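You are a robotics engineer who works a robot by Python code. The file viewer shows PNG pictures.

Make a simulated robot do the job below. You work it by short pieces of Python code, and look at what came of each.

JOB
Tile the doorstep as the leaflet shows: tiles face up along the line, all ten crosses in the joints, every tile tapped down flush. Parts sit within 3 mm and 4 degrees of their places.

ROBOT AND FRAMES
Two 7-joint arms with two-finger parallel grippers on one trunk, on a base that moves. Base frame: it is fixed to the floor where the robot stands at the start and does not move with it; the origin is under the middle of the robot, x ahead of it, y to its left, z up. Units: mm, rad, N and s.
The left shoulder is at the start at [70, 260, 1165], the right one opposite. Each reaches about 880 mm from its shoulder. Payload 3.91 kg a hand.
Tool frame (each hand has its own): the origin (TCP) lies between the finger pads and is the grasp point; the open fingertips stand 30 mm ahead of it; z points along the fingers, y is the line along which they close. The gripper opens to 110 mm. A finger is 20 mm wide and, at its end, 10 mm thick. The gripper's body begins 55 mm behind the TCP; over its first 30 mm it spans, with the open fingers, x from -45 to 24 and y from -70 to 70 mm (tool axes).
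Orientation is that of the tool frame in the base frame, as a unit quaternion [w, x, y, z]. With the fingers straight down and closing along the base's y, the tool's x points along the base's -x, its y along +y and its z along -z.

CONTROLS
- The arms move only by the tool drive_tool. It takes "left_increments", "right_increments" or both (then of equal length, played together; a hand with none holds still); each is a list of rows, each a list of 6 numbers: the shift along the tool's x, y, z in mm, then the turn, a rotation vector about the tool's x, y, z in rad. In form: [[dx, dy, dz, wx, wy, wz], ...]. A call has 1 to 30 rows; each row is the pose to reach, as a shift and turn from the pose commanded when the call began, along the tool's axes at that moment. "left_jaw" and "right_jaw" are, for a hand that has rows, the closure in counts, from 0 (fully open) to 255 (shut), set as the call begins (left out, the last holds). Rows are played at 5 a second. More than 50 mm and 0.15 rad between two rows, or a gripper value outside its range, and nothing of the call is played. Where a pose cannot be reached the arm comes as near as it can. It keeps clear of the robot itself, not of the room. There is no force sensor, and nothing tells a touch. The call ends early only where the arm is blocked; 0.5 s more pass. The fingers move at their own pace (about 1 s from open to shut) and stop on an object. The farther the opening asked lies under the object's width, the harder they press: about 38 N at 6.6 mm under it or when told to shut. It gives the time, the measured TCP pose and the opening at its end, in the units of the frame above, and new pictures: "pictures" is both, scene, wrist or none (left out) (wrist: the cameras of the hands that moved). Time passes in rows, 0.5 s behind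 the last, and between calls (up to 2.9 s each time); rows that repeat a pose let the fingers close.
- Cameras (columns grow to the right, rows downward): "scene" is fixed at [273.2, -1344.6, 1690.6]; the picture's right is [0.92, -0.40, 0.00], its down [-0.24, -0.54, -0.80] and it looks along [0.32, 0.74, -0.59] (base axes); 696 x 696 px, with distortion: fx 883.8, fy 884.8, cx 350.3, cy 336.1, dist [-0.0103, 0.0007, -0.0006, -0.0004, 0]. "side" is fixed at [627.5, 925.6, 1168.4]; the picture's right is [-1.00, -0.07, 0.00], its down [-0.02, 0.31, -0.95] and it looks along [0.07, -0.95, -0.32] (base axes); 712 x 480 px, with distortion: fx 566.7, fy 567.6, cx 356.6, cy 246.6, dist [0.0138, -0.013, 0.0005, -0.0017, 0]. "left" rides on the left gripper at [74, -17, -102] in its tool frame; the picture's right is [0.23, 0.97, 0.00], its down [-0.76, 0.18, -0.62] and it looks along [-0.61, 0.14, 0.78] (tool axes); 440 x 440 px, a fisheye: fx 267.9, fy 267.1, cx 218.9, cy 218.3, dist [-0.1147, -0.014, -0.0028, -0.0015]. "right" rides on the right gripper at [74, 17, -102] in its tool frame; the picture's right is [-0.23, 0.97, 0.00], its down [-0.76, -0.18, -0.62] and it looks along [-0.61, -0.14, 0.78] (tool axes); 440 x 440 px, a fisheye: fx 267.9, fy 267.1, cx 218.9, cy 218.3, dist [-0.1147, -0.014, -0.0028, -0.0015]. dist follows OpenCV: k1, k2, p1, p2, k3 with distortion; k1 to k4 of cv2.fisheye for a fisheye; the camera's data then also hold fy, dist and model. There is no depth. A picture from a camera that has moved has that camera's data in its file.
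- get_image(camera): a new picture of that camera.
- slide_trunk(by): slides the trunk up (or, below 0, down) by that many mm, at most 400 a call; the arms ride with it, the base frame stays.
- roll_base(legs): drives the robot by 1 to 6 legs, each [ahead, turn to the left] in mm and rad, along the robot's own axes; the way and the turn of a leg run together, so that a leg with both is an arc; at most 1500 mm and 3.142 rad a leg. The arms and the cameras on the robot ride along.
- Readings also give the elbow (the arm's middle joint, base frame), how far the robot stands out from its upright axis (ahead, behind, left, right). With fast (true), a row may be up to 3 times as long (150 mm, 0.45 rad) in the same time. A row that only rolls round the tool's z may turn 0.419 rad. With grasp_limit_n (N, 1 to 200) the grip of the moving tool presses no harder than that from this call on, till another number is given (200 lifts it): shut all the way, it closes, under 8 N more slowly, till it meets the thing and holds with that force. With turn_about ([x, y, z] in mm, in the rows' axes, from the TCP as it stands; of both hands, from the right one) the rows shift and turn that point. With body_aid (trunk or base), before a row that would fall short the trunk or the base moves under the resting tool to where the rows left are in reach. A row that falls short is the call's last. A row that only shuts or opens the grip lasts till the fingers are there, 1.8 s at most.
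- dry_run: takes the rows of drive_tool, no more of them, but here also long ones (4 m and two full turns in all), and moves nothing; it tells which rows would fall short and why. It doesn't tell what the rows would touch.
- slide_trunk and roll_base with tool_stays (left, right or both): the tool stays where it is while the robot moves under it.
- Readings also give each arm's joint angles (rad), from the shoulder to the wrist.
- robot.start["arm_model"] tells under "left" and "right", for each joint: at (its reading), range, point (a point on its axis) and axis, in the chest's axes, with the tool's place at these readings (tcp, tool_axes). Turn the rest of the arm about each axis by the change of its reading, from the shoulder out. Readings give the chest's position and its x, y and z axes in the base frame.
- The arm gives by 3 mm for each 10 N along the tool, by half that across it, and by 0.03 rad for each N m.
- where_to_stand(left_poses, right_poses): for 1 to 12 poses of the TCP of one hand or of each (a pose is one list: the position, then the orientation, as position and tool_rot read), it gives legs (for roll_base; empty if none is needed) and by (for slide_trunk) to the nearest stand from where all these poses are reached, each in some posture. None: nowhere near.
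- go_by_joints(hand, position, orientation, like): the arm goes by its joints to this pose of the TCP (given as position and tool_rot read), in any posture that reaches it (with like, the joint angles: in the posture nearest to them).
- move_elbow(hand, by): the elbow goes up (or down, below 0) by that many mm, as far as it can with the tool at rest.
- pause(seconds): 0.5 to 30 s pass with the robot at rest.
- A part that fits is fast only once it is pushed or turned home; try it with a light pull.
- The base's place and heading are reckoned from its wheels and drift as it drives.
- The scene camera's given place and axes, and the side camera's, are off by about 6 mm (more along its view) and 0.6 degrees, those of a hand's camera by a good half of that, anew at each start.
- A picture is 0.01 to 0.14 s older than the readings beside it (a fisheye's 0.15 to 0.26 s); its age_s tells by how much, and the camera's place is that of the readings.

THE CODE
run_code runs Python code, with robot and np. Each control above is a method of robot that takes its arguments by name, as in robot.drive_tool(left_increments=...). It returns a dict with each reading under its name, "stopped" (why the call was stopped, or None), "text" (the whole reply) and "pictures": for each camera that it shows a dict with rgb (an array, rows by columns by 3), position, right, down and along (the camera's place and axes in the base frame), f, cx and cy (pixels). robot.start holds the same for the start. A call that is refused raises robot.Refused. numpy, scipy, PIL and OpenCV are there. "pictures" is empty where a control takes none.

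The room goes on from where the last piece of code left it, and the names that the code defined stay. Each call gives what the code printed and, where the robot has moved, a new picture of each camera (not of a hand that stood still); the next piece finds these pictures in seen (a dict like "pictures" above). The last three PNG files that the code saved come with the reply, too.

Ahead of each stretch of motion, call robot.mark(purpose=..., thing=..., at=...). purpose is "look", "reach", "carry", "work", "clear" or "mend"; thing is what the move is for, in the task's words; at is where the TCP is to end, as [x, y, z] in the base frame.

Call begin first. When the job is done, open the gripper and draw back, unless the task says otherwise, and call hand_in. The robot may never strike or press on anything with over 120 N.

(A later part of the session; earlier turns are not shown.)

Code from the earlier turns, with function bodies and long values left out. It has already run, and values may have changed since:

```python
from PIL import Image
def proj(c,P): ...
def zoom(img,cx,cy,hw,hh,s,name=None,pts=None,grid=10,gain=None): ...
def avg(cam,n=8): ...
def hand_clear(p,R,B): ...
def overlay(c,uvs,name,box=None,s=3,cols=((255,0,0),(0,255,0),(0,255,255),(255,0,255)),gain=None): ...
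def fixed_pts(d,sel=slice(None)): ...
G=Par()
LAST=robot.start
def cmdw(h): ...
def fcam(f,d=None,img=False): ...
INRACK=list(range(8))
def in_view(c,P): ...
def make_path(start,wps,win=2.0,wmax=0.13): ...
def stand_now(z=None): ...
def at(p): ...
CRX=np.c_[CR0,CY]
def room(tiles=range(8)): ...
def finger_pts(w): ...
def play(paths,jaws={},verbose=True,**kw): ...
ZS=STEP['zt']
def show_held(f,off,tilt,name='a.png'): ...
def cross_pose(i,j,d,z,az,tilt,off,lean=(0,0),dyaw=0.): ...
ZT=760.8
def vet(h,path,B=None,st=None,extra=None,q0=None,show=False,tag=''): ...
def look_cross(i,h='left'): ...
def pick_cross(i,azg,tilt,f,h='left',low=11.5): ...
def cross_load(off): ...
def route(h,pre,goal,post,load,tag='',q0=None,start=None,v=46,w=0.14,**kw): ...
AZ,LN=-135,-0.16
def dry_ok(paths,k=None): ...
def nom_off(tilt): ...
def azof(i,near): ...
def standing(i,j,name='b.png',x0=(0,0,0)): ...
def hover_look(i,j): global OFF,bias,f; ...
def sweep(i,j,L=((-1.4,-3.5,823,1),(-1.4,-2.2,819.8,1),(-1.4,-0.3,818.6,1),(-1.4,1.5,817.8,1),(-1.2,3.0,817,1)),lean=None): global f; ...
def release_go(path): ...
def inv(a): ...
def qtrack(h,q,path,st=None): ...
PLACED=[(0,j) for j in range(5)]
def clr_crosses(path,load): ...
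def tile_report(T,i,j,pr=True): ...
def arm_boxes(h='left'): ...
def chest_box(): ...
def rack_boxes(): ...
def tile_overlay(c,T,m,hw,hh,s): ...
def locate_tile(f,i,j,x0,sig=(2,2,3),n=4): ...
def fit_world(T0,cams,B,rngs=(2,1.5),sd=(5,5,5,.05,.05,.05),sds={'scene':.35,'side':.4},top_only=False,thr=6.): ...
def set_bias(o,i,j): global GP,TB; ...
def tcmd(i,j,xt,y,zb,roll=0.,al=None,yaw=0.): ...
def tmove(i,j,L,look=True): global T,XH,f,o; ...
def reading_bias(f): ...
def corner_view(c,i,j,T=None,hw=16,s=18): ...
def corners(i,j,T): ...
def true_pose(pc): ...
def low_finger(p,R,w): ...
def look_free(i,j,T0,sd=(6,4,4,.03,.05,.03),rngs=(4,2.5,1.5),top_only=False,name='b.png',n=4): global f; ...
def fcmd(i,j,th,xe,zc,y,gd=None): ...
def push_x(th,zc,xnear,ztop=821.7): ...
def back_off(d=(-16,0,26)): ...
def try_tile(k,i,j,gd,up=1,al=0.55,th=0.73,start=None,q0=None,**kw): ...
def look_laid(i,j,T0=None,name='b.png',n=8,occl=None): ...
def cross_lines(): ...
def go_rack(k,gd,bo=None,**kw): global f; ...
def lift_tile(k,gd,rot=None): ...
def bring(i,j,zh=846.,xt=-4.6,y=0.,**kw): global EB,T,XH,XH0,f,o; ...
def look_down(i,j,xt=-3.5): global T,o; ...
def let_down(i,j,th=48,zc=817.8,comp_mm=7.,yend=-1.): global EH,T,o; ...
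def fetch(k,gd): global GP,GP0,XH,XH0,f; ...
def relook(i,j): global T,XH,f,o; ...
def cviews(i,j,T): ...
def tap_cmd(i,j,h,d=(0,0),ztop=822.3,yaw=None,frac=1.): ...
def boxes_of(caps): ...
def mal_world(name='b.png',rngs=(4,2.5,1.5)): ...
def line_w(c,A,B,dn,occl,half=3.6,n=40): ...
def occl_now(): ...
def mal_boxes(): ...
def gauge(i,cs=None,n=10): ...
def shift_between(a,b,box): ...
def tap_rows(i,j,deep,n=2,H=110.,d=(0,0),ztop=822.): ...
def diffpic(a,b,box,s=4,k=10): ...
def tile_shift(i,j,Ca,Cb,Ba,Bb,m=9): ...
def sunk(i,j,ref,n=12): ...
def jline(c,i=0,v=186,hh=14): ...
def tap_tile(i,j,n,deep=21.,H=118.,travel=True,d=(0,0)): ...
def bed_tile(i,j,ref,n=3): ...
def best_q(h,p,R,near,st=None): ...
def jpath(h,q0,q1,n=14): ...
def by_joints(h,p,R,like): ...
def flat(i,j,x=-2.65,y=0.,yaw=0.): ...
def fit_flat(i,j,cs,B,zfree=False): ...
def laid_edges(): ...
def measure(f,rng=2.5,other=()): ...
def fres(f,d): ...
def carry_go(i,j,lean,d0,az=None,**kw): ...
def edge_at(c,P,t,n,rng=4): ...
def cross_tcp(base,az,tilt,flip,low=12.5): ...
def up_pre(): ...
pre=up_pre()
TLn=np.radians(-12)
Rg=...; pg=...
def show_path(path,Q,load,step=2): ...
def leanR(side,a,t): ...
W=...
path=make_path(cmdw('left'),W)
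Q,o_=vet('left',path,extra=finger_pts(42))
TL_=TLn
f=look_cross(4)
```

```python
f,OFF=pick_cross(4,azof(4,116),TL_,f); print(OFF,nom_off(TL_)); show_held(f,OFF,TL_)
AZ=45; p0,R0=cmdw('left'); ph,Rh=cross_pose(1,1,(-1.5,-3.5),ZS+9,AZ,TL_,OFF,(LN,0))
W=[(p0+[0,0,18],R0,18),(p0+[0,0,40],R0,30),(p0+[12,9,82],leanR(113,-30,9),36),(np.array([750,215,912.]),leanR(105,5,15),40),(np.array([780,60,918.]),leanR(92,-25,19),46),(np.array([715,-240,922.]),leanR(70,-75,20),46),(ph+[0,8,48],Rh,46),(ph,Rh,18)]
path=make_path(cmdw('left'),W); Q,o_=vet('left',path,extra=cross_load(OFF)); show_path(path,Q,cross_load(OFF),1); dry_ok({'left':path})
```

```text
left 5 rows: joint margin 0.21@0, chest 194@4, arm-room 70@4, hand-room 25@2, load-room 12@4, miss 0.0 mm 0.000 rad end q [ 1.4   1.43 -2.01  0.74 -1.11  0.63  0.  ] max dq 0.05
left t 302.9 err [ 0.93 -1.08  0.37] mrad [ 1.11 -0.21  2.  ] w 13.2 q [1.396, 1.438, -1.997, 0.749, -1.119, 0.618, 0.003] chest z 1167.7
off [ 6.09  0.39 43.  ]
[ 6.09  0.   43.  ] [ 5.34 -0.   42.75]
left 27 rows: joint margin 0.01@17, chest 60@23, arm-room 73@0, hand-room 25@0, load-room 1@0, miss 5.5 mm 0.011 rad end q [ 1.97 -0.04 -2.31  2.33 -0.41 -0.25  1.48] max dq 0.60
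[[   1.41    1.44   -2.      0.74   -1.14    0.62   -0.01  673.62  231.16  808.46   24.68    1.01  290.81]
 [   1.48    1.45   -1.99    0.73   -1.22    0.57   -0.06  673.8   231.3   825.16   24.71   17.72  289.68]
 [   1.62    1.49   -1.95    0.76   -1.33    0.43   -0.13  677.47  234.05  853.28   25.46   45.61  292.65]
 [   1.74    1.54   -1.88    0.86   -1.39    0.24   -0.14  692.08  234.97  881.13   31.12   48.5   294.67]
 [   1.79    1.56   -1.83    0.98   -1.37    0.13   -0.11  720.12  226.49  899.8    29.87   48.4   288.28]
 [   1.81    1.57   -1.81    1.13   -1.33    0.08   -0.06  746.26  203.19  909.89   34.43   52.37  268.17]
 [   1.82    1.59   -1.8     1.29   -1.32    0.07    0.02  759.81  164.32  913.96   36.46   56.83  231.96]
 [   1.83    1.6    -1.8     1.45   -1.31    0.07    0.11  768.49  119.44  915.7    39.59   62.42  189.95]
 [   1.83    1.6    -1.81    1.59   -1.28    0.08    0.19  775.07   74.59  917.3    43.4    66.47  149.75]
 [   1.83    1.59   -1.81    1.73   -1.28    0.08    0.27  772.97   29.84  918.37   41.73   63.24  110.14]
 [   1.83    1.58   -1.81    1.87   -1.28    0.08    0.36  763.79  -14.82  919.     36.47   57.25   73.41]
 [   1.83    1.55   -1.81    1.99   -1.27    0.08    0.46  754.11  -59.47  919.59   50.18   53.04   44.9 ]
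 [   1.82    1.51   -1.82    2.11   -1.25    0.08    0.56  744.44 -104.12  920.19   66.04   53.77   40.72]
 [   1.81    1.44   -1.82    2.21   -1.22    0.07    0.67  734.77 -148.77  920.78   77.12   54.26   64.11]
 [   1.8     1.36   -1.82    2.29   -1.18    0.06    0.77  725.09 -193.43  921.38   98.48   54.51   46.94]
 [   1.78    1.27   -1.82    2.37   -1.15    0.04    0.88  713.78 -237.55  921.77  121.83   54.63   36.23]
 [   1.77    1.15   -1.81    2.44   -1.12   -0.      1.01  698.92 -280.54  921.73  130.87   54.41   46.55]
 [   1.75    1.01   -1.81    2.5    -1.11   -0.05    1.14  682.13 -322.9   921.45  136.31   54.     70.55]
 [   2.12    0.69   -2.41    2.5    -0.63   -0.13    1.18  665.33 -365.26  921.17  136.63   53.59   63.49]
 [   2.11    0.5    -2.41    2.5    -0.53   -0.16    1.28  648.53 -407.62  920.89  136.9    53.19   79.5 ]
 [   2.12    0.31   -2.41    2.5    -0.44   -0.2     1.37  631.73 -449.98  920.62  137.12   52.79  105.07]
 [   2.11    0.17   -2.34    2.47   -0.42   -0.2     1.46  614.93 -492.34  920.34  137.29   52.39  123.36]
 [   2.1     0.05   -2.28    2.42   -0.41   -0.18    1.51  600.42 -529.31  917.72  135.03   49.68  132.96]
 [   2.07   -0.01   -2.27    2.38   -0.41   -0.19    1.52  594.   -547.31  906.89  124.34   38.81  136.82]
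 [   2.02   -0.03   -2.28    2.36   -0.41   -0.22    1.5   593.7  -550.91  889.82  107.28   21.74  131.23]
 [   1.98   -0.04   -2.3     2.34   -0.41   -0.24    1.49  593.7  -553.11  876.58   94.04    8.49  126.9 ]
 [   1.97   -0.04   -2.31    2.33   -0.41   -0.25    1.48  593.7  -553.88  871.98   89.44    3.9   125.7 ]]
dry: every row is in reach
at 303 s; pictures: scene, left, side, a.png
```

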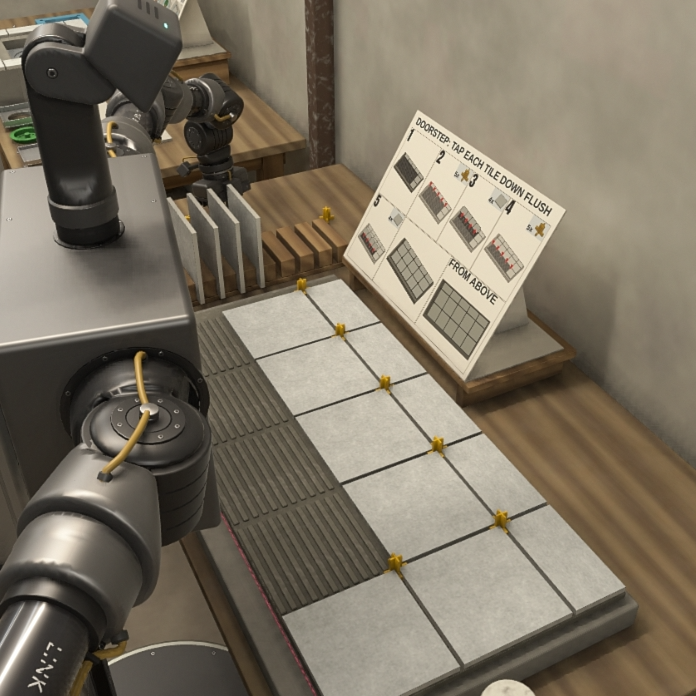

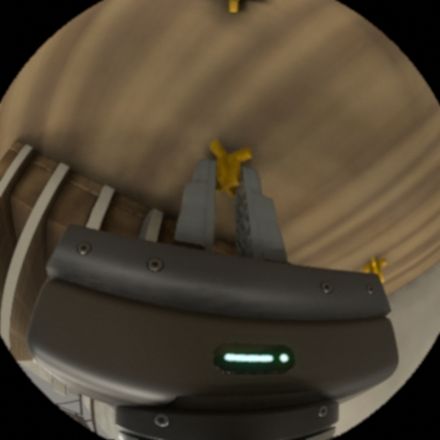

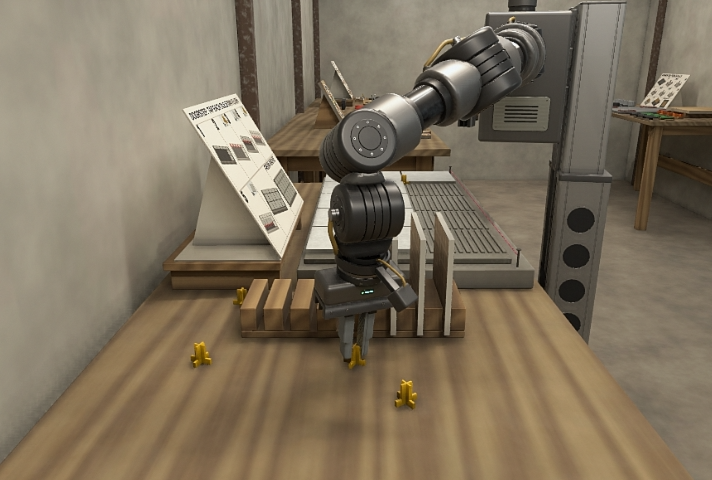

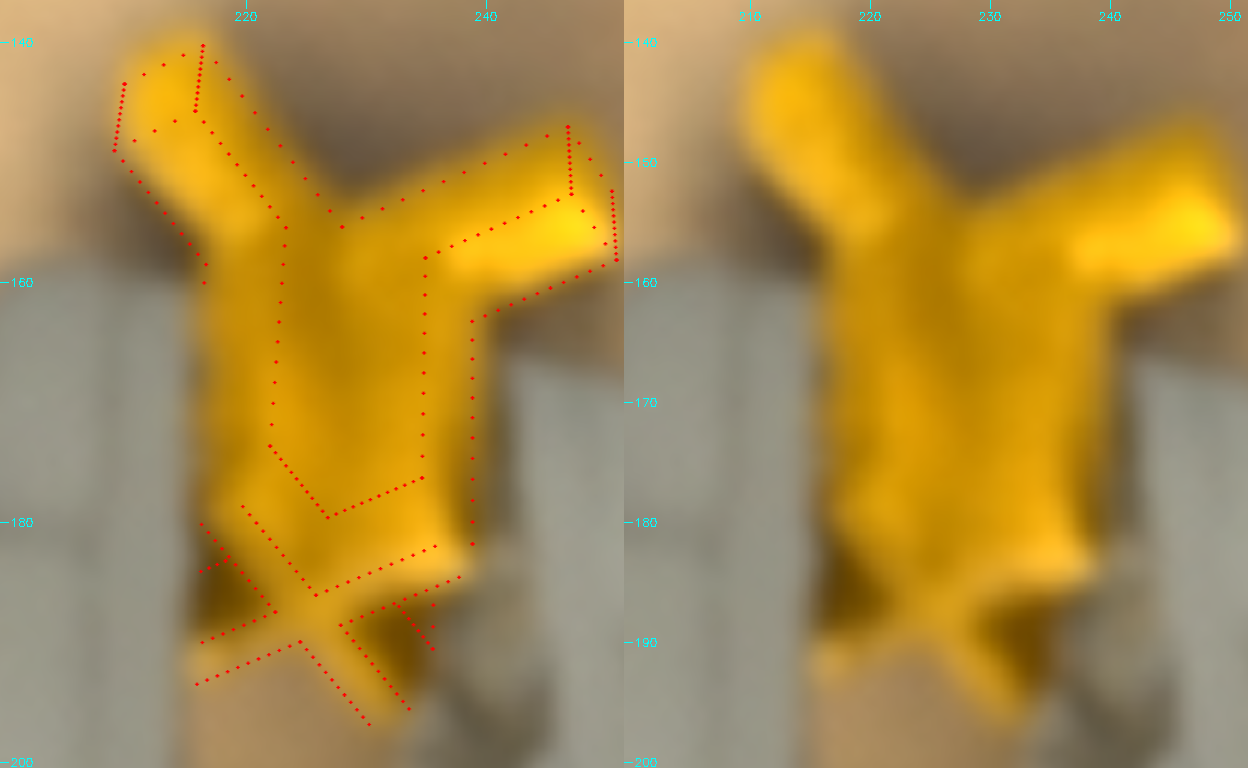

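```python
W=[(p0+[0,0,18],R0,18),(p0+[0,0,40],R0,30),(p0+[12,9,82],leanR(113,-30,9),36),(np.array([750,215,912.]),leanR(105,5,15),40),(np.array([782,60,918.]),leanR(92,-25,19),46),(np.array([770,-240,920.]),leanR(72,-75,20),46),(np.array([700,-470,914.]),leanR(57,-115,17),46),(ph+[4,3,42],Rh,46),(ph,Rh,18)]
path=make_path(cmdw('left'),W); Q,o_=vet('left',path,extra=cross_load(OFF)); print(o_[:,0].round(2),clr_crosses(path,cross_load(OFF)).min()); assert o_[:,0].min()>0.05; dry_ok({'left':path})
robot.mark(purpose='carry',thing='cross',at=at(path[-1][0])); r=play({'left':path})
OFF0=OFF.copy(); e,yaw=hover_look(1,1); c=fcam(f,img=True); P=laid_edges()[0]; P=np.vstack([P,fixed_pts(G.v)]); overlay(c,[proj(c,P[in_view(c,P)]),f['E2'][1]],'c.png',(40,0,420,280),3.5)
```

```text
left 28 rows: joint margin 0.08@3, chest 89@27, arm-room 73@0, hand-room 25@0, load-room 1@0, miss 0.0 mm 0.000 rad end q [ 1.57  0.16 -1.78  2.33 -1.08 -0.24  1.49] max dq 0.19
[0.33 0.25 0.14 0.08 0.09 0.13 0.14 0.16 0.18 0.2  0.2  0.22 0.24 0.26 0.29 0.32 0.31 0.27 0.25 0.25 0.27 0.26 0.21 0.16 0.14 0.16 0.17 0.18] 29.489078547521117
dry: every row is in reach
left t 308.8 err [-0.59 -0.04 -0.47] mrad [1.46 3.01 4.66] w 13.2 q [1.529, 0.171, -1.716, 2.334, -1.154, -0.234, 1.496] chest z 1166.1
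local [-0.96 -1.8   2.2 ] [0.42 6.32 0.06] sd [0.13 0.17 0.23] rms 0.57 n 111
cross at [ -2.84  -5.19 831.76] yaw 0.06 deg lean [0.35 9.08]
shift in step axes [-0.65 -0.9  -0.72] rms 7.6
cross at [ -3.49  -6.09 831.04] yaw 0.06 deg lean [0.35 9.08]
bias [-1.34 -1.69  2.21]
at 309 s; pictures: scene, left, side, b.png, a.png, c.png
```

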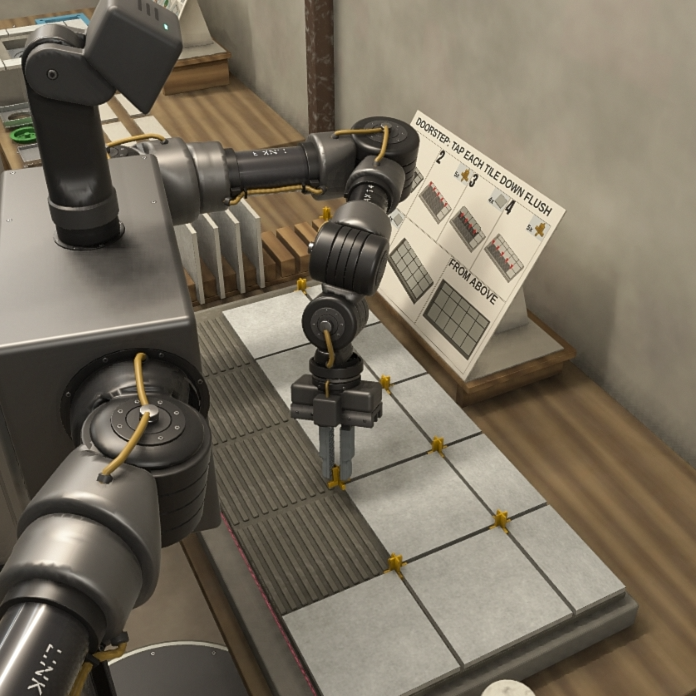

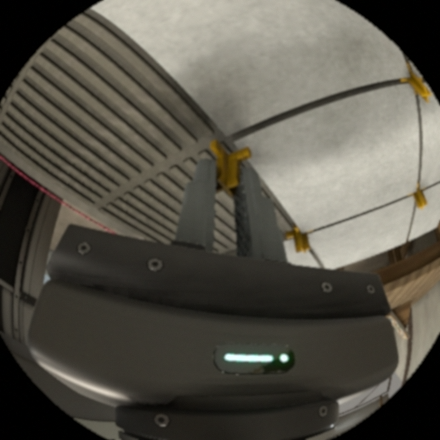

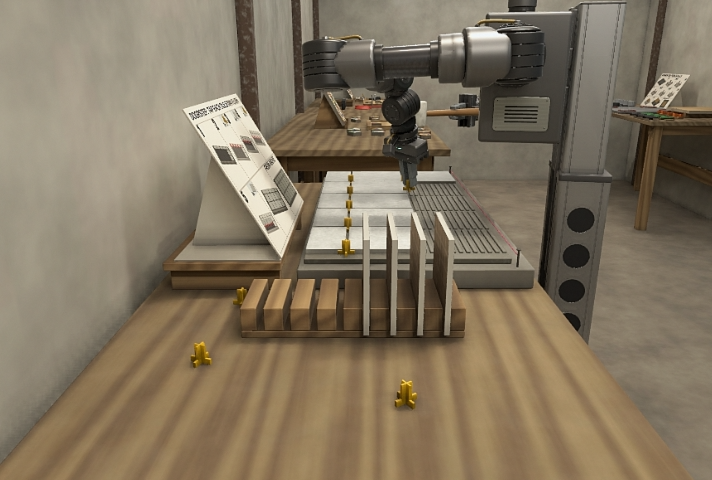

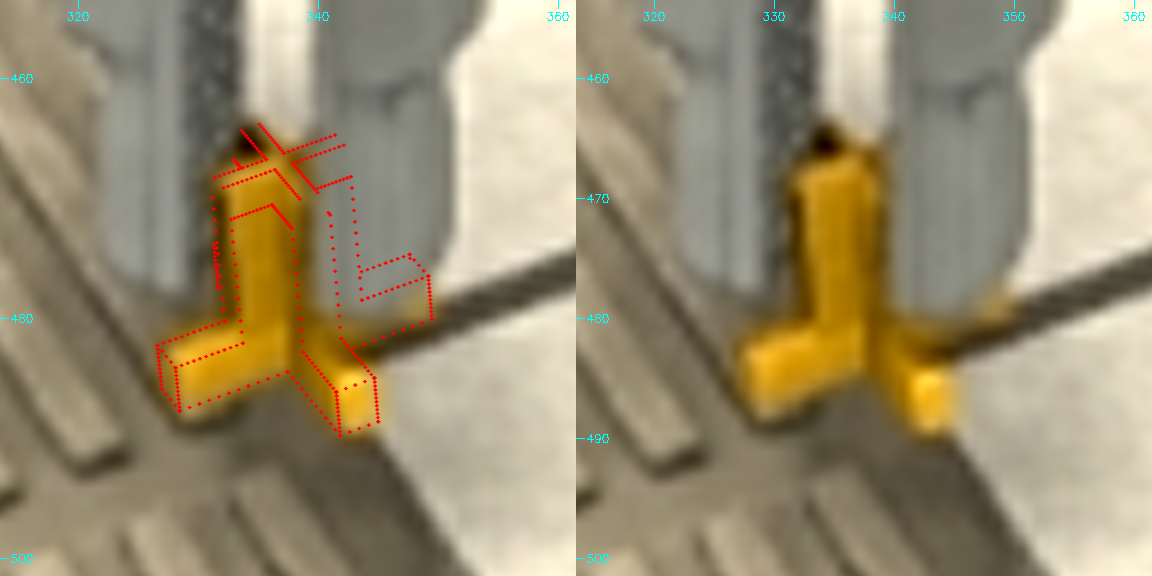

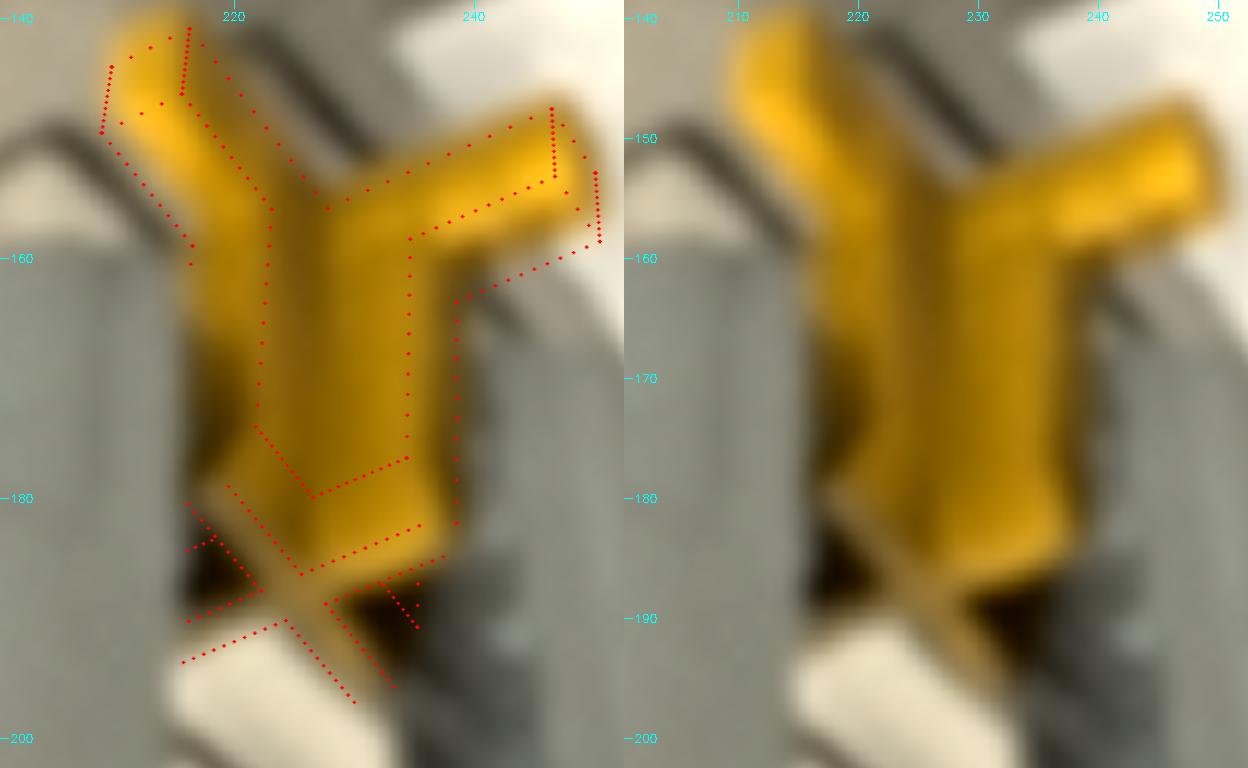

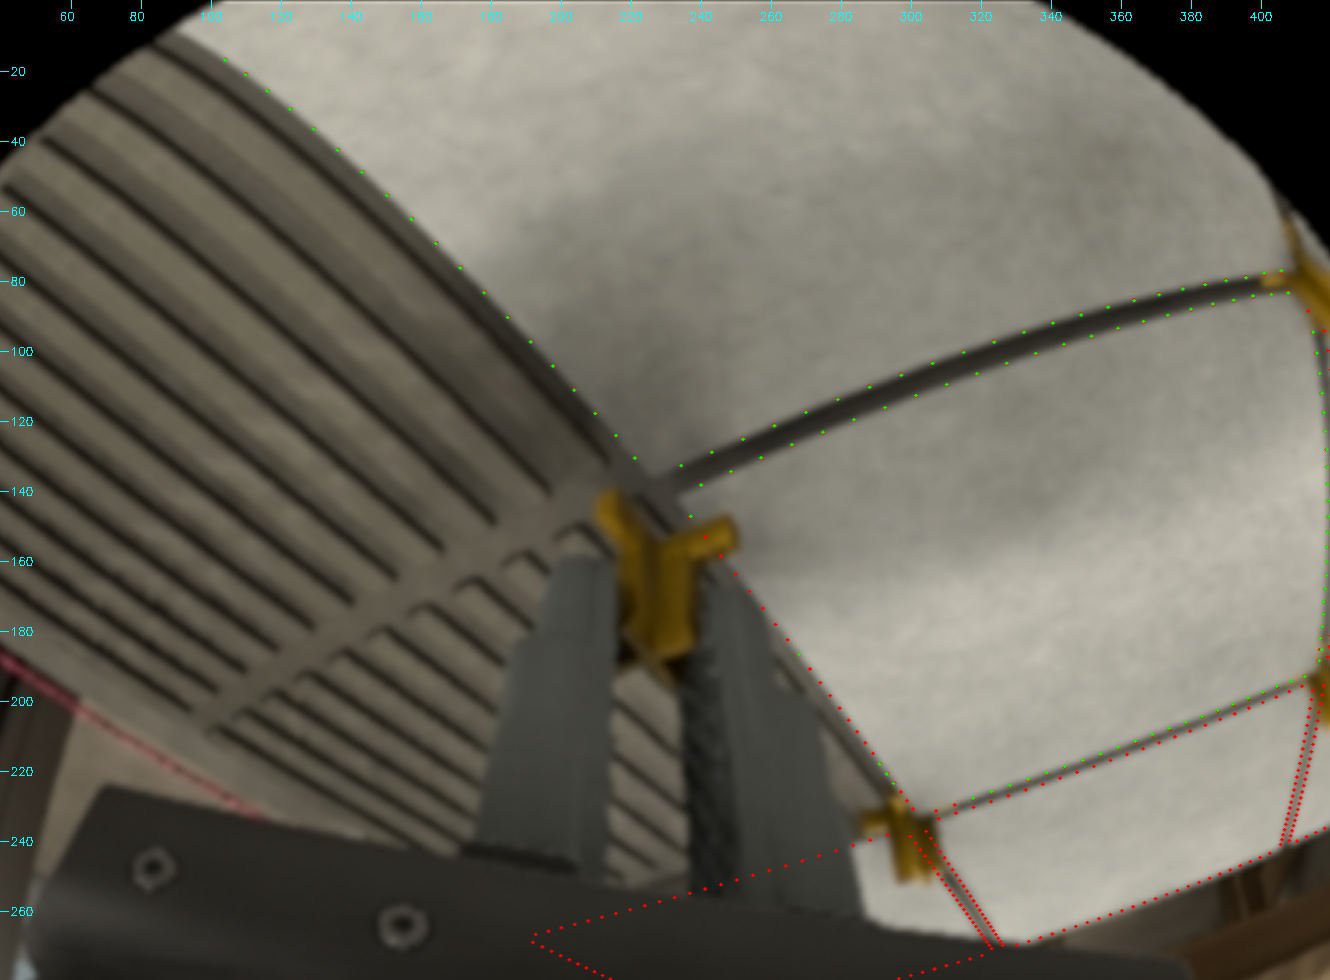

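```python
OFF=(OFF+OFF0)/2; e,yaw=sweep(1,1)
```

```text
left t 310.3 err [ 0.58 -2.61  1.63] mrad [-6.5   0.28  3.61] w 13.2 q [1.492, 0.199, -1.758, 2.323, -1.126, -0.283, 1.436] chest z 1170.8
local [-0.89 -4.91  1.22] [-7.91  4.38  0.91] sd [0.13 0.22 0.25] rms 0.71 n 101
cross at [ -1.28  -0.48 816.09] yaw 0.10 deg lean [0.27 9.56]
shift in step axes [0.43 1.9  0.67] rms 6.7
cross at [ -0.85   1.42 816.76] yaw 0.10 deg lean [0.27 9.56]
at 310 s; pictures: scene, left, side, b.png
```

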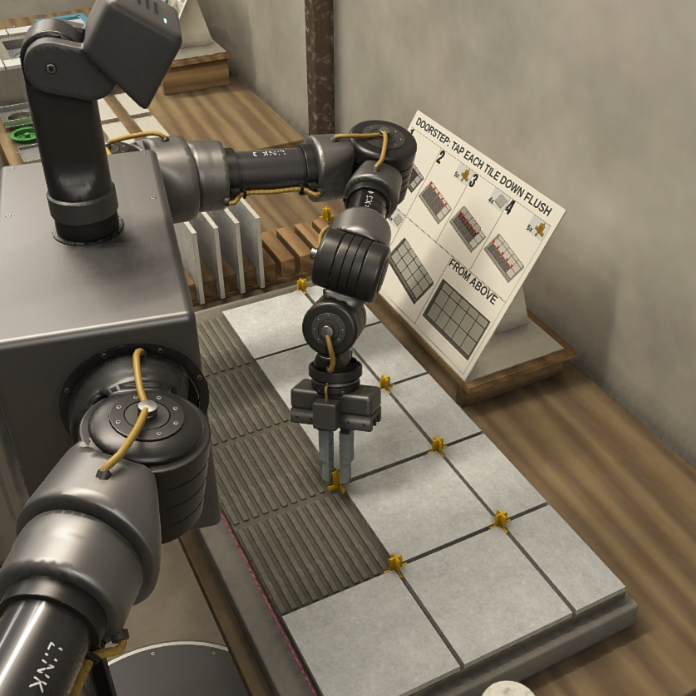

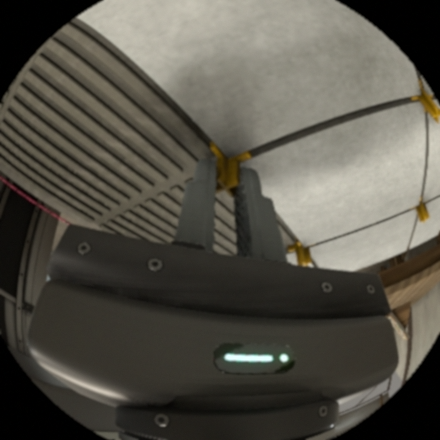

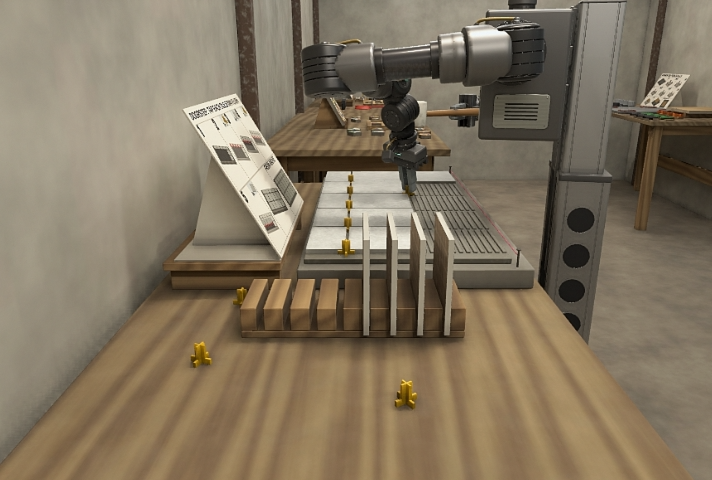

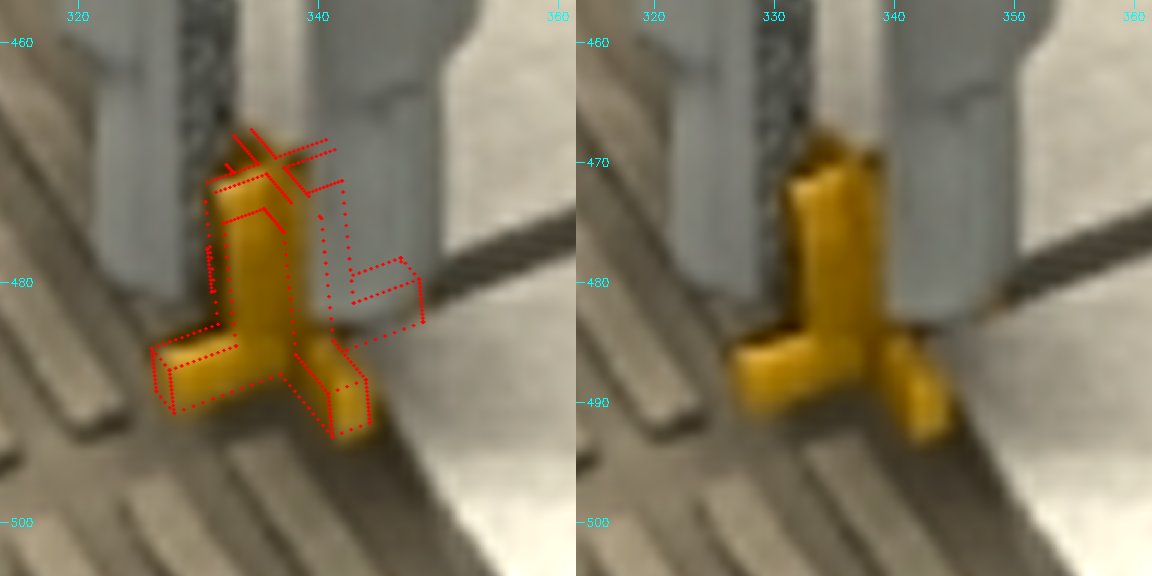

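```python
e,yaw=sweep(1,1,((-0.3,2.0,816,0.8),(0.7,1.3,814.8,0.55),(1.1,0.8,813.6,0.3),(1.2,0.5,812.3,0.1),(1.2,0.3,811.0,0)))
c=fcam(f,img=True); Image.fromarray(zoom(c['rgb'],228,165,55,45,9,gain=1)).save('a.png')
```

```text
left t 311.8 err [-1.12 -1.95  1.77] mrad [-2.71  4.69  0.12] w 13.2 q [1.541, 0.075, -1.778, 2.213, -1.203, -0.136, 1.506] chest z 1173.1
local [-0.74 -3.05  0.59] [-6.57  8.62 -6.32] sd [0.15 0.2  0.3 ] rms 0.66 n 75
cross at [  1.19  -1.25 809.41] yaw -0.36 deg lean [0.52 0.34]
shift in step axes [-0.77  1.69  2.8 ] rms 7.1
cross at [  0.42   0.44 812.21] yaw -0.36 deg lean [0.52 0.34]
at 312 s; pictures: scene, left, side, b.png, a.png
```

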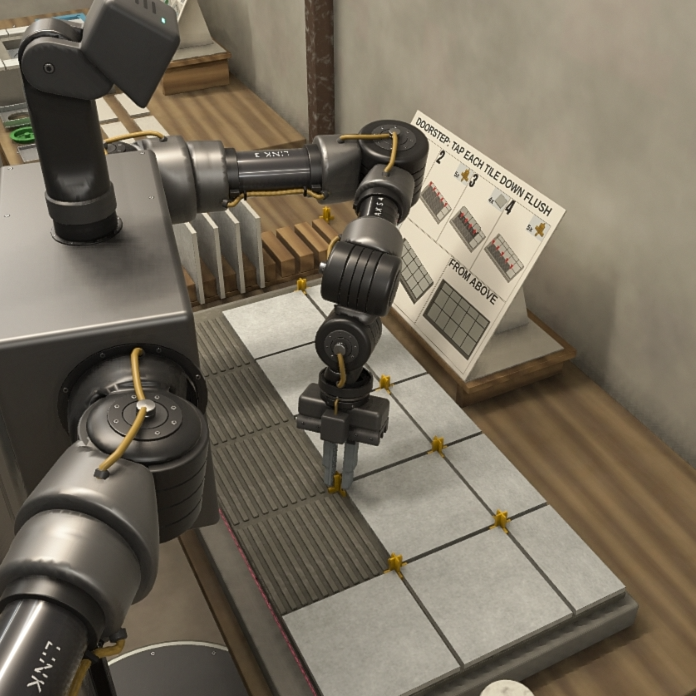

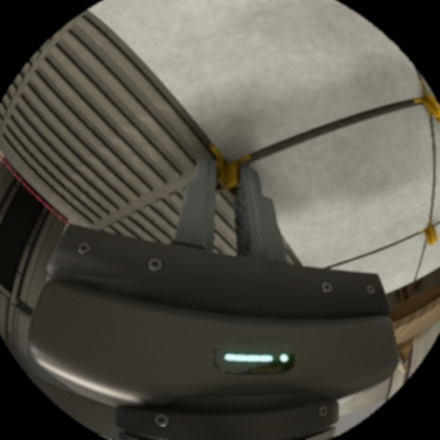

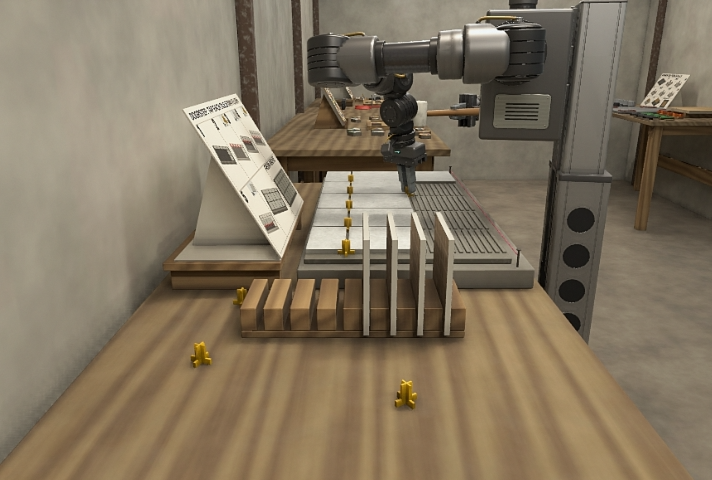

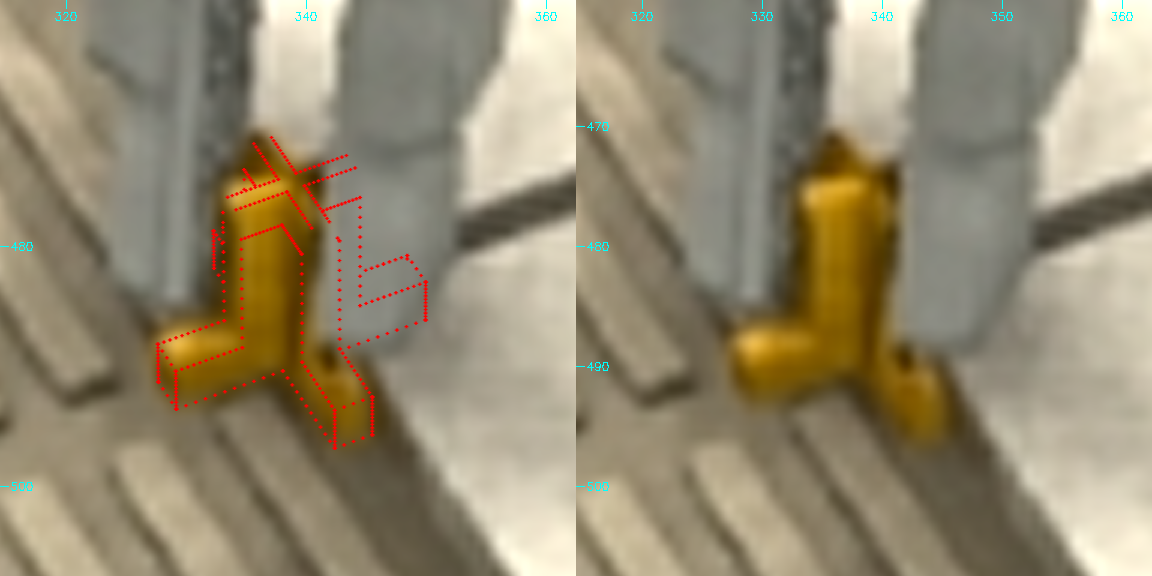

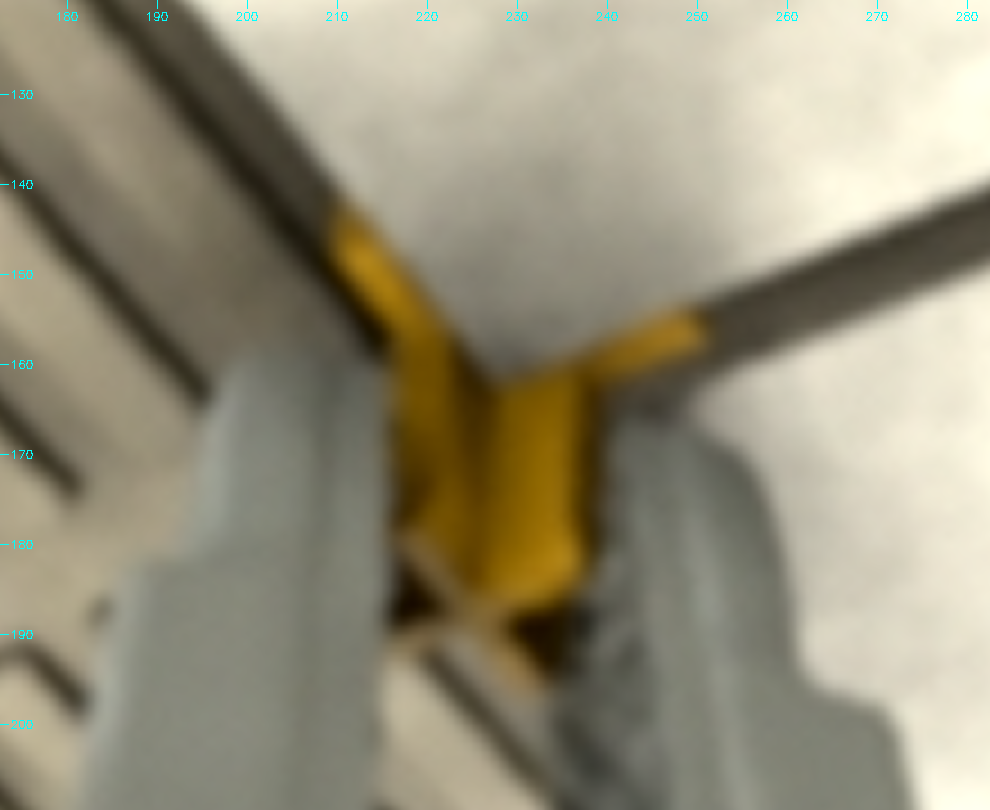

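```python
PLACED.append((1,1)); pre=up_pre(); TLn=np.radians(30); pg,Rg=cross_tcp([*CRX[5,:2],ZT],azof(5,28),TLn,1,11.5)
W=pre+[(np.array([700,-470,910.]),leanR(45,-115,17),46),(np.array([775,-240,915.]),leanR(41,-70,20),46),(np.array([812,40,900.]),leanR(33,0,26),46),(pg+[-14,-18,72],Rg,44),(pg+[0,0,32],Rg,22)]
path=make_path(cmdw('left'),W); Q,o_=vet('left',path,extra=finger_pts(42)); show_path(path,Q,finger_pts(42)); dry_ok({'left':path})
qg_=qtrack('left',Q[-1],[(pg,Rg)])[0][-1]; print(qg_,hand_clear(pg,Rg,room(INRACK)))
for dz in(110,130):
    st2=stand_now(LAST['chest position'][2]+dz); ph,Rh=cross_pose(1,2,(-1.5,-3.5),ZS+9,-135,TLn,nom_off(TLn),(LN,0))
    p2,Q2=route('left',[],(ph+[0,0,40],Rh),[(ph,Rh,18)],cross_load(nom_off(TLn)),start=(pg+[0,0,dz],Rg),q0=qg_,st=st2,extraB=cross_lines())
print(np.c_[Q2,[p for p,R in p2]][::2].round(2))
```

```text
left 25 rows: joint margin 0.24@3, chest 80@0, arm-room 104@24, hand-room 59@15, load-room 6@0, miss 0.0 mm 0.000 rad end q [ 1.43  1.27 -1.93  0.84 -0.65  0.13 -1.21] max dq 0.19
[[   1.54    0.07   -1.78    2.22   -1.21   -0.14    1.52  598.12 -554.58  857.59   85.8     5.56   11.87]
 [   1.62    0.12   -1.72    2.27   -1.21   -0.05    1.53  608.83 -545.69  894.76  122.13   42.39   29.56]
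 [   1.64    0.39   -1.7     2.24   -1.18    0.01    1.21  670.2  -494.58  907.23  129.63   52.96   64.16]
 [   1.65    0.64   -1.72    2.24   -1.17    0.02    0.92  715.72 -421.78  911.05   86.36   54.68   45.44]
 [   1.66    0.91   -1.73    2.25   -1.16    0.01    0.64  743.54 -336.49  912.9    69.55   54.65   55.58]
 [   1.67    1.14   -1.74    2.17   -1.15    0.02    0.3   770.23 -250.93  914.29   61.94   54.71   40.12]
 [   1.69    1.31   -1.76    2.09   -1.18   -0.03    0.    785.23 -162.56  910.85   63.49   49.99   80.29]
 [   1.7     1.45   -1.77    1.98   -1.16   -0.1    -0.31  797.01  -73.41  906.08   65.31   31.44   66.14]
 [   1.68    1.55   -1.79    1.82   -1.06   -0.15   -0.63  809.2    15.52  901.12   61.11   15.45  126.19]
 [   1.65    1.54   -1.82    1.56   -0.97   -0.14   -0.9   831.48   99.07  891.66   78.59   52.7   188.17]
 [   1.61    1.44   -1.86    1.23   -0.86   -0.08   -1.14  858.2   180.05  880.13  103.79   51.52  253.5 ]
 [   1.51    1.33   -1.92    0.95   -0.72    0.05   -1.22  877.14  224.63  854.13   77.23   56.48  291.56]
 [   1.43    1.27   -1.93    0.84   -0.65    0.13   -1.21  883.74  233.11  835.28   59.49   43.5   299.58]]
dry: every row is in reach
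[ 1.32  1.23 -1.93  0.78 -0.56  0.17 -1.17] 28.86444291519944
cost 0.37 left 26 rows: joint margin 0.22@22, chest 103@22, arm-room 127@10, hand-room 51@9, load-room -1@25, miss 0.0 mm 0.000 rad end q [ 1.27  0.83 -2.07  2.22 -0.6  -0.11 -2.64] max dq 0.09
cost 0.35 left 27 rows: joint margin 0.26@22, chest 113@23, arm-room 129@8, hand-room 37@8, load-room -1@26, miss 0.0 mm 0.000 rad end q [ 1.2   0.83 -2.03  2.17 -0.61 -0.11 -2.69] max dq 0.11
[[   1.33    1.24   -1.94    0.81   -0.57    0.17   -1.17  880.81  223.51  929.78]
 [   1.36    1.28   -1.95    1.01   -0.66    0.21   -1.24  859.29  158.53  910.78]
 [   1.4     1.31   -1.97    1.2    -0.75    0.23   -1.34  832.47   88.46  900.98]
 [   1.45    1.32   -1.99    1.38   -0.82    0.21   -1.47  808.58   26.68  900.1 ]
 [   1.48    1.31   -2.      1.54   -0.88    0.18   -1.6   790.26  -28.14  904.31]
 [   1.51    1.29   -2.01    1.69   -0.91    0.13   -1.73  773.69  -78.91  911.11]
 [   1.53    1.26   -2.02    1.83   -0.93    0.09   -1.85  754.78 -128.04  917.73]
 [   1.53    1.21   -2.03    1.95   -0.93    0.06   -1.97  730.62 -175.81  920.17]
 [   1.5     1.15   -2.03    2.05   -0.9     0.03   -2.09  701.96 -224.31  916.91]
 [   1.45    1.07   -2.04    2.13   -0.84   -0.01   -2.23  671.46 -273.7   911.15]
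 [   1.38    0.98   -2.03    2.2    -0.76   -0.05   -2.38  638.39 -324.73  907.48]
 [   1.31    0.89   -2.02    2.25   -0.69   -0.09   -2.54  601.41 -376.19  908.25]
 [   1.24    0.84   -2.03    2.21   -0.63   -0.11   -2.65  587.37 -394.4   887.61]
 [   1.2     0.83   -2.03    2.17   -0.61   -0.11   -2.69  587.37 -394.4   870.43]]
at 312 s; pictures: scene, side
```

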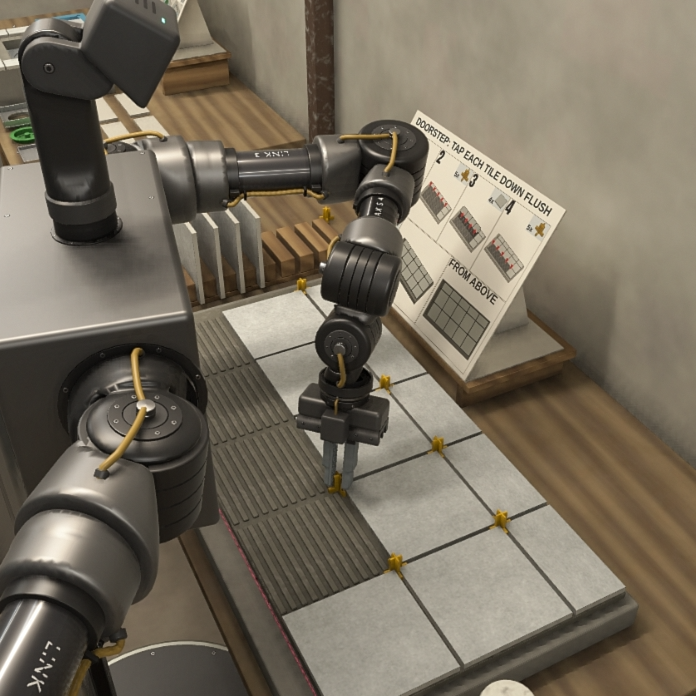

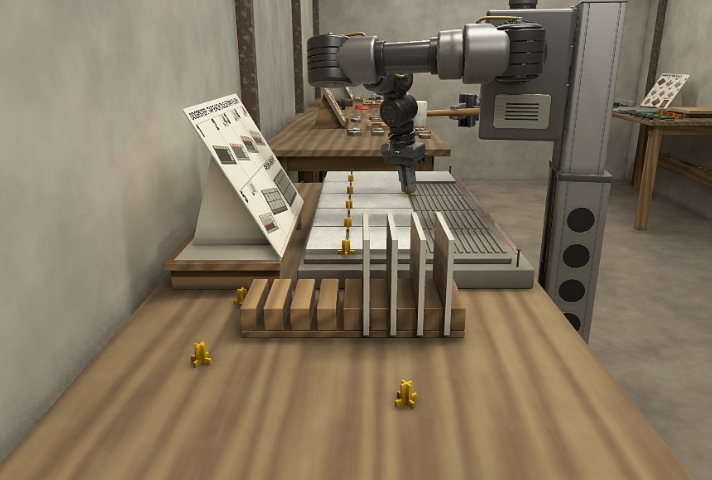

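```python
W=pre+[(np.array([700,-470,910.]),leanR(45,-115,17),46),(np.array([765,-240,918.]),leanR(41,-70,20),46),(np.array([788,40,912.]),leanR(33,0,24),46),(pg+[-14,-18,72],Rg,44),(pg+[0,0,32],Rg,22)]
path=make_path(cmdw('left'),W); Q,o_=vet('left',path,extra=finger_pts(42)); print(o_[:,3].round(),o_[:,4].round(),clr_crosses(path,finger_pts(42)).round()); assert o_[3:,3:5].min()>25; dry_ok({'left':path})
r=release_go(path); TL_=TLn; f=look_cross(5); x=standing(1,1)
```

```text
left 25 rows: joint margin 0.24@7, chest 80@0, arm-room 104@24, hand-room 44@15, load-room 6@0, miss 0.0 mm 0.000 rad end q [ 1.43  1.27 -1.93  0.84 -0.65  0.13 -1.21] max dq 0.19
[ 86. 103. 122. 129. 130. 104.  88.  81.  75.  71.  70.  72.  75.  82.  65.  44.  48.  58.  72.  86. 103.  95.  77.  64.  59.] [ 6. 23. 43. 51. 53. 55. 55. 56. 56. 57. 58. 58. 57. 56. 50. 44. 40. 59. 60. 53. 52. 54. 56. 48. 44.] [ 12.  15.  30.  49.  64.  72.  47.  47.  58.  46.  42.  56.  71.  50.  59.  91. 119. 153. 187. 220. 253. 279. 291. 297. 300.]
dry: every row is in reach
left t 312.6 err [1.88 0.58 0.87] mrad [0.21 4.17 1.83] w 41.2 q [1.538, 0.075, -1.782, 2.21, -1.206, -0.141, 1.504] chest z 1171.8
left t 318.0 err [ 0.8  -0.94  0.16] mrad [0.13 1.84 2.21] w 41.5 q [1.408, 1.272, -1.88, 0.838, -0.674, 0.115, -1.229] chest z 1172.8
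cross 5 [892.17 240.87] -14.829095364333673 moved [0.17 3.37] rms 3.6
cross at node (1, 1) [0.23 0.76] yaw 1.8 rms 7.9
at 318 s; pictures: scene, left, side, a.png, b.png
```

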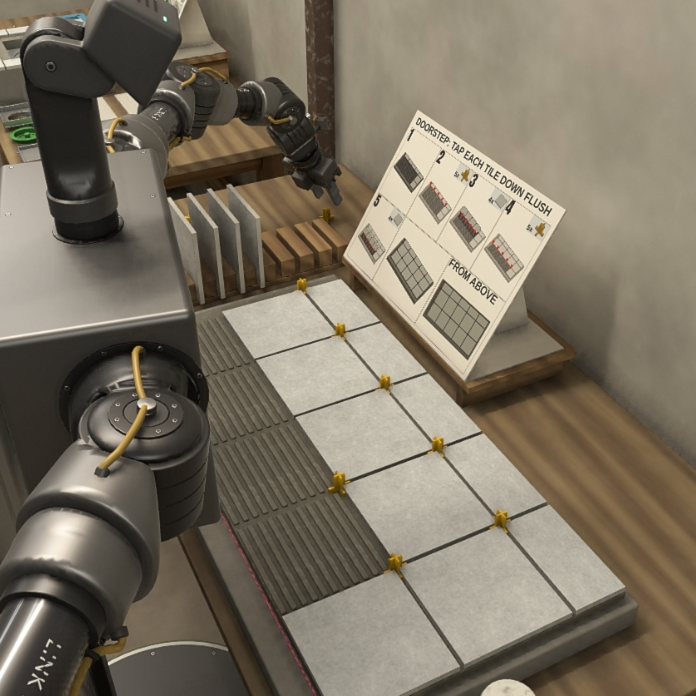

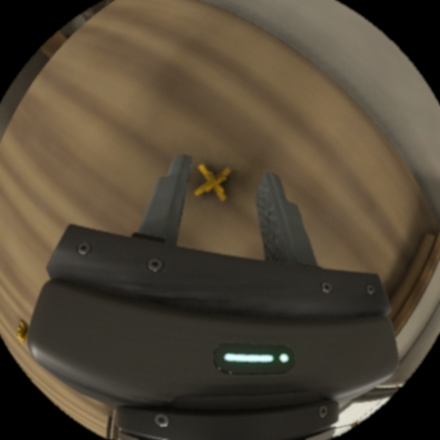

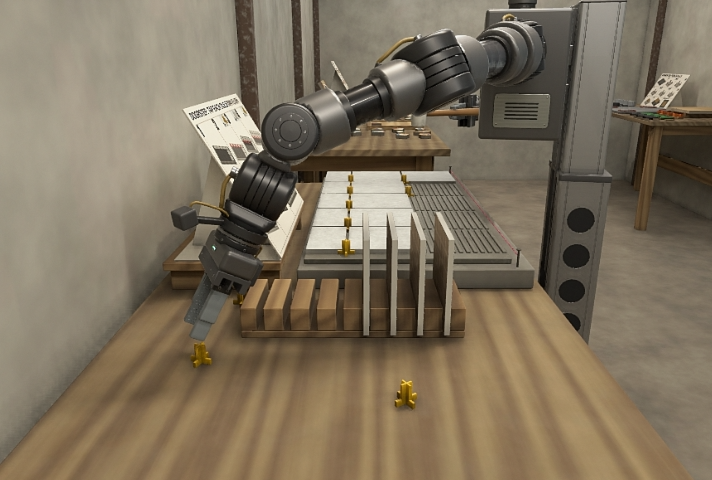

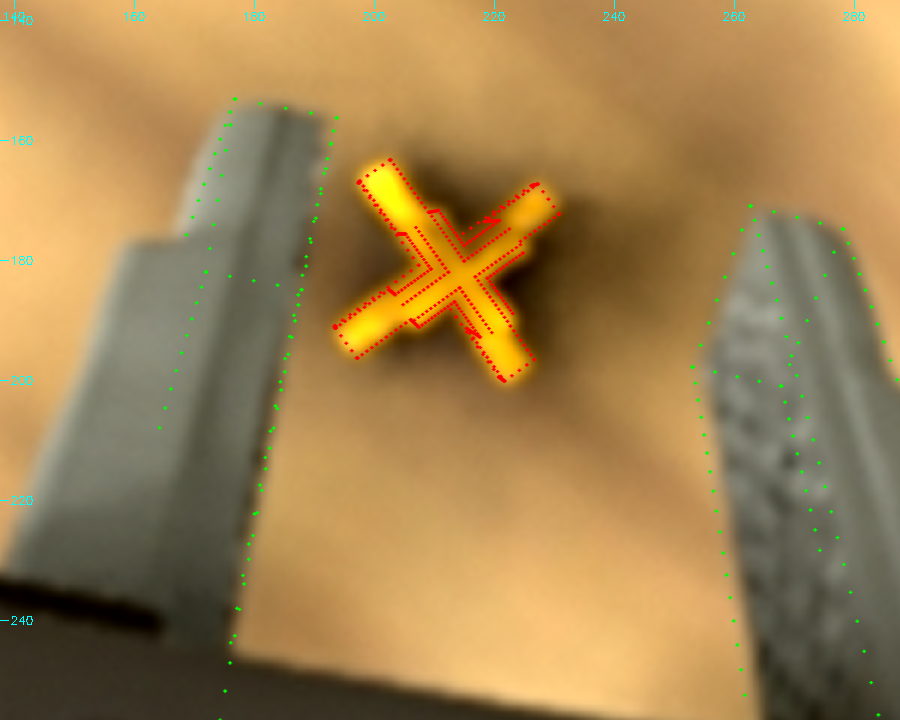

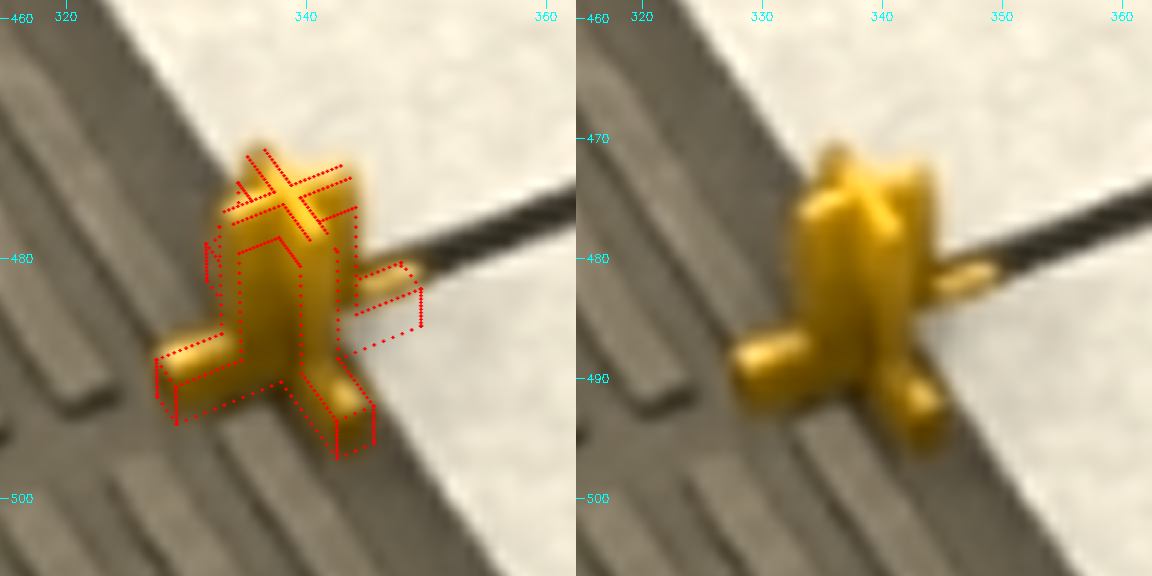

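```python
print({k:LAST[k] for k in('t','left_position','left_grip_width','left_joint angles','right_grip_width','chest position')}); print(cmdw('left')[0],PLACED,INRACK,np.degrees(TL_),CRX[5])
c_=avg('left',2); print(c_['position'],f['c']['position']); Image.fromarray(c_['rgb'].astype(np.uint8)).save('a.png')
```

```text
{'t': 318.0, 'left_position': [878.5, 207.8, 834.9], 'left_grip_width': 41.5, 'left_joint angles': [1.408, 1.272, -1.88, 0.838, -0.674, 0.115, -1.229], 'right_grip_width': 21.9, 'chest position': [274.1, -540.5, 1172.8]}
[883.74 233.11 835.28] [(0, 0), (0, 1), (0, 2), (0, 3), (0, 4), (1, 0), (1, 1)] [0, 1, 2, 3] 29.999999999999996 [892.17 240.87  -0.26]
[883.2 230.4 961.3] [883.2 230.4 961.3]
at 318 s; pictures: a.png
```

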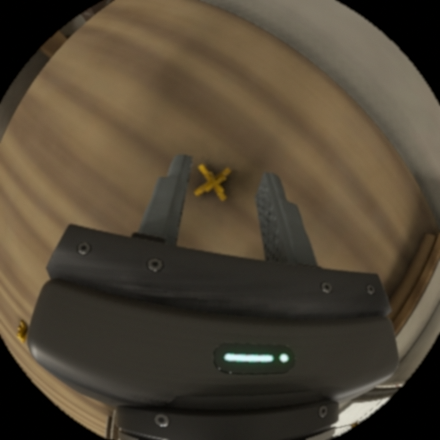

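```python
assert LAST['t']==318.0 and LAST['left_grip_width']>35, LAST['t']
f,OFF=pick_cross(5,azof(5,28),TL_,f); print(OFF,nom_off(TL_)); show_held(f,OFF,TL_)
```

```text
left 5 rows: joint margin 0.69@0, chest 183@4, arm-room 93@4, hand-room 29@4, load-room 12@4, miss 0.0 mm 0.000 rad end q [ 1.3   1.22 -1.88  0.76 -0.59  0.15 -1.16] max dq 0.03
left t 320.9 err [-0.33 -0.16  0.87] mrad [ 0.13  1.69 -3.56] w 13.3 q [1.297, 1.222, -1.871, 0.761, -0.593, 0.145, -1.169] chest z 1172.7
off [-13.33   0.36  42.07]
[-13.33   0.    42.07] [-13.14  -0.    41.47]
at 321 s; pictures: scene, left, side, a.png
```

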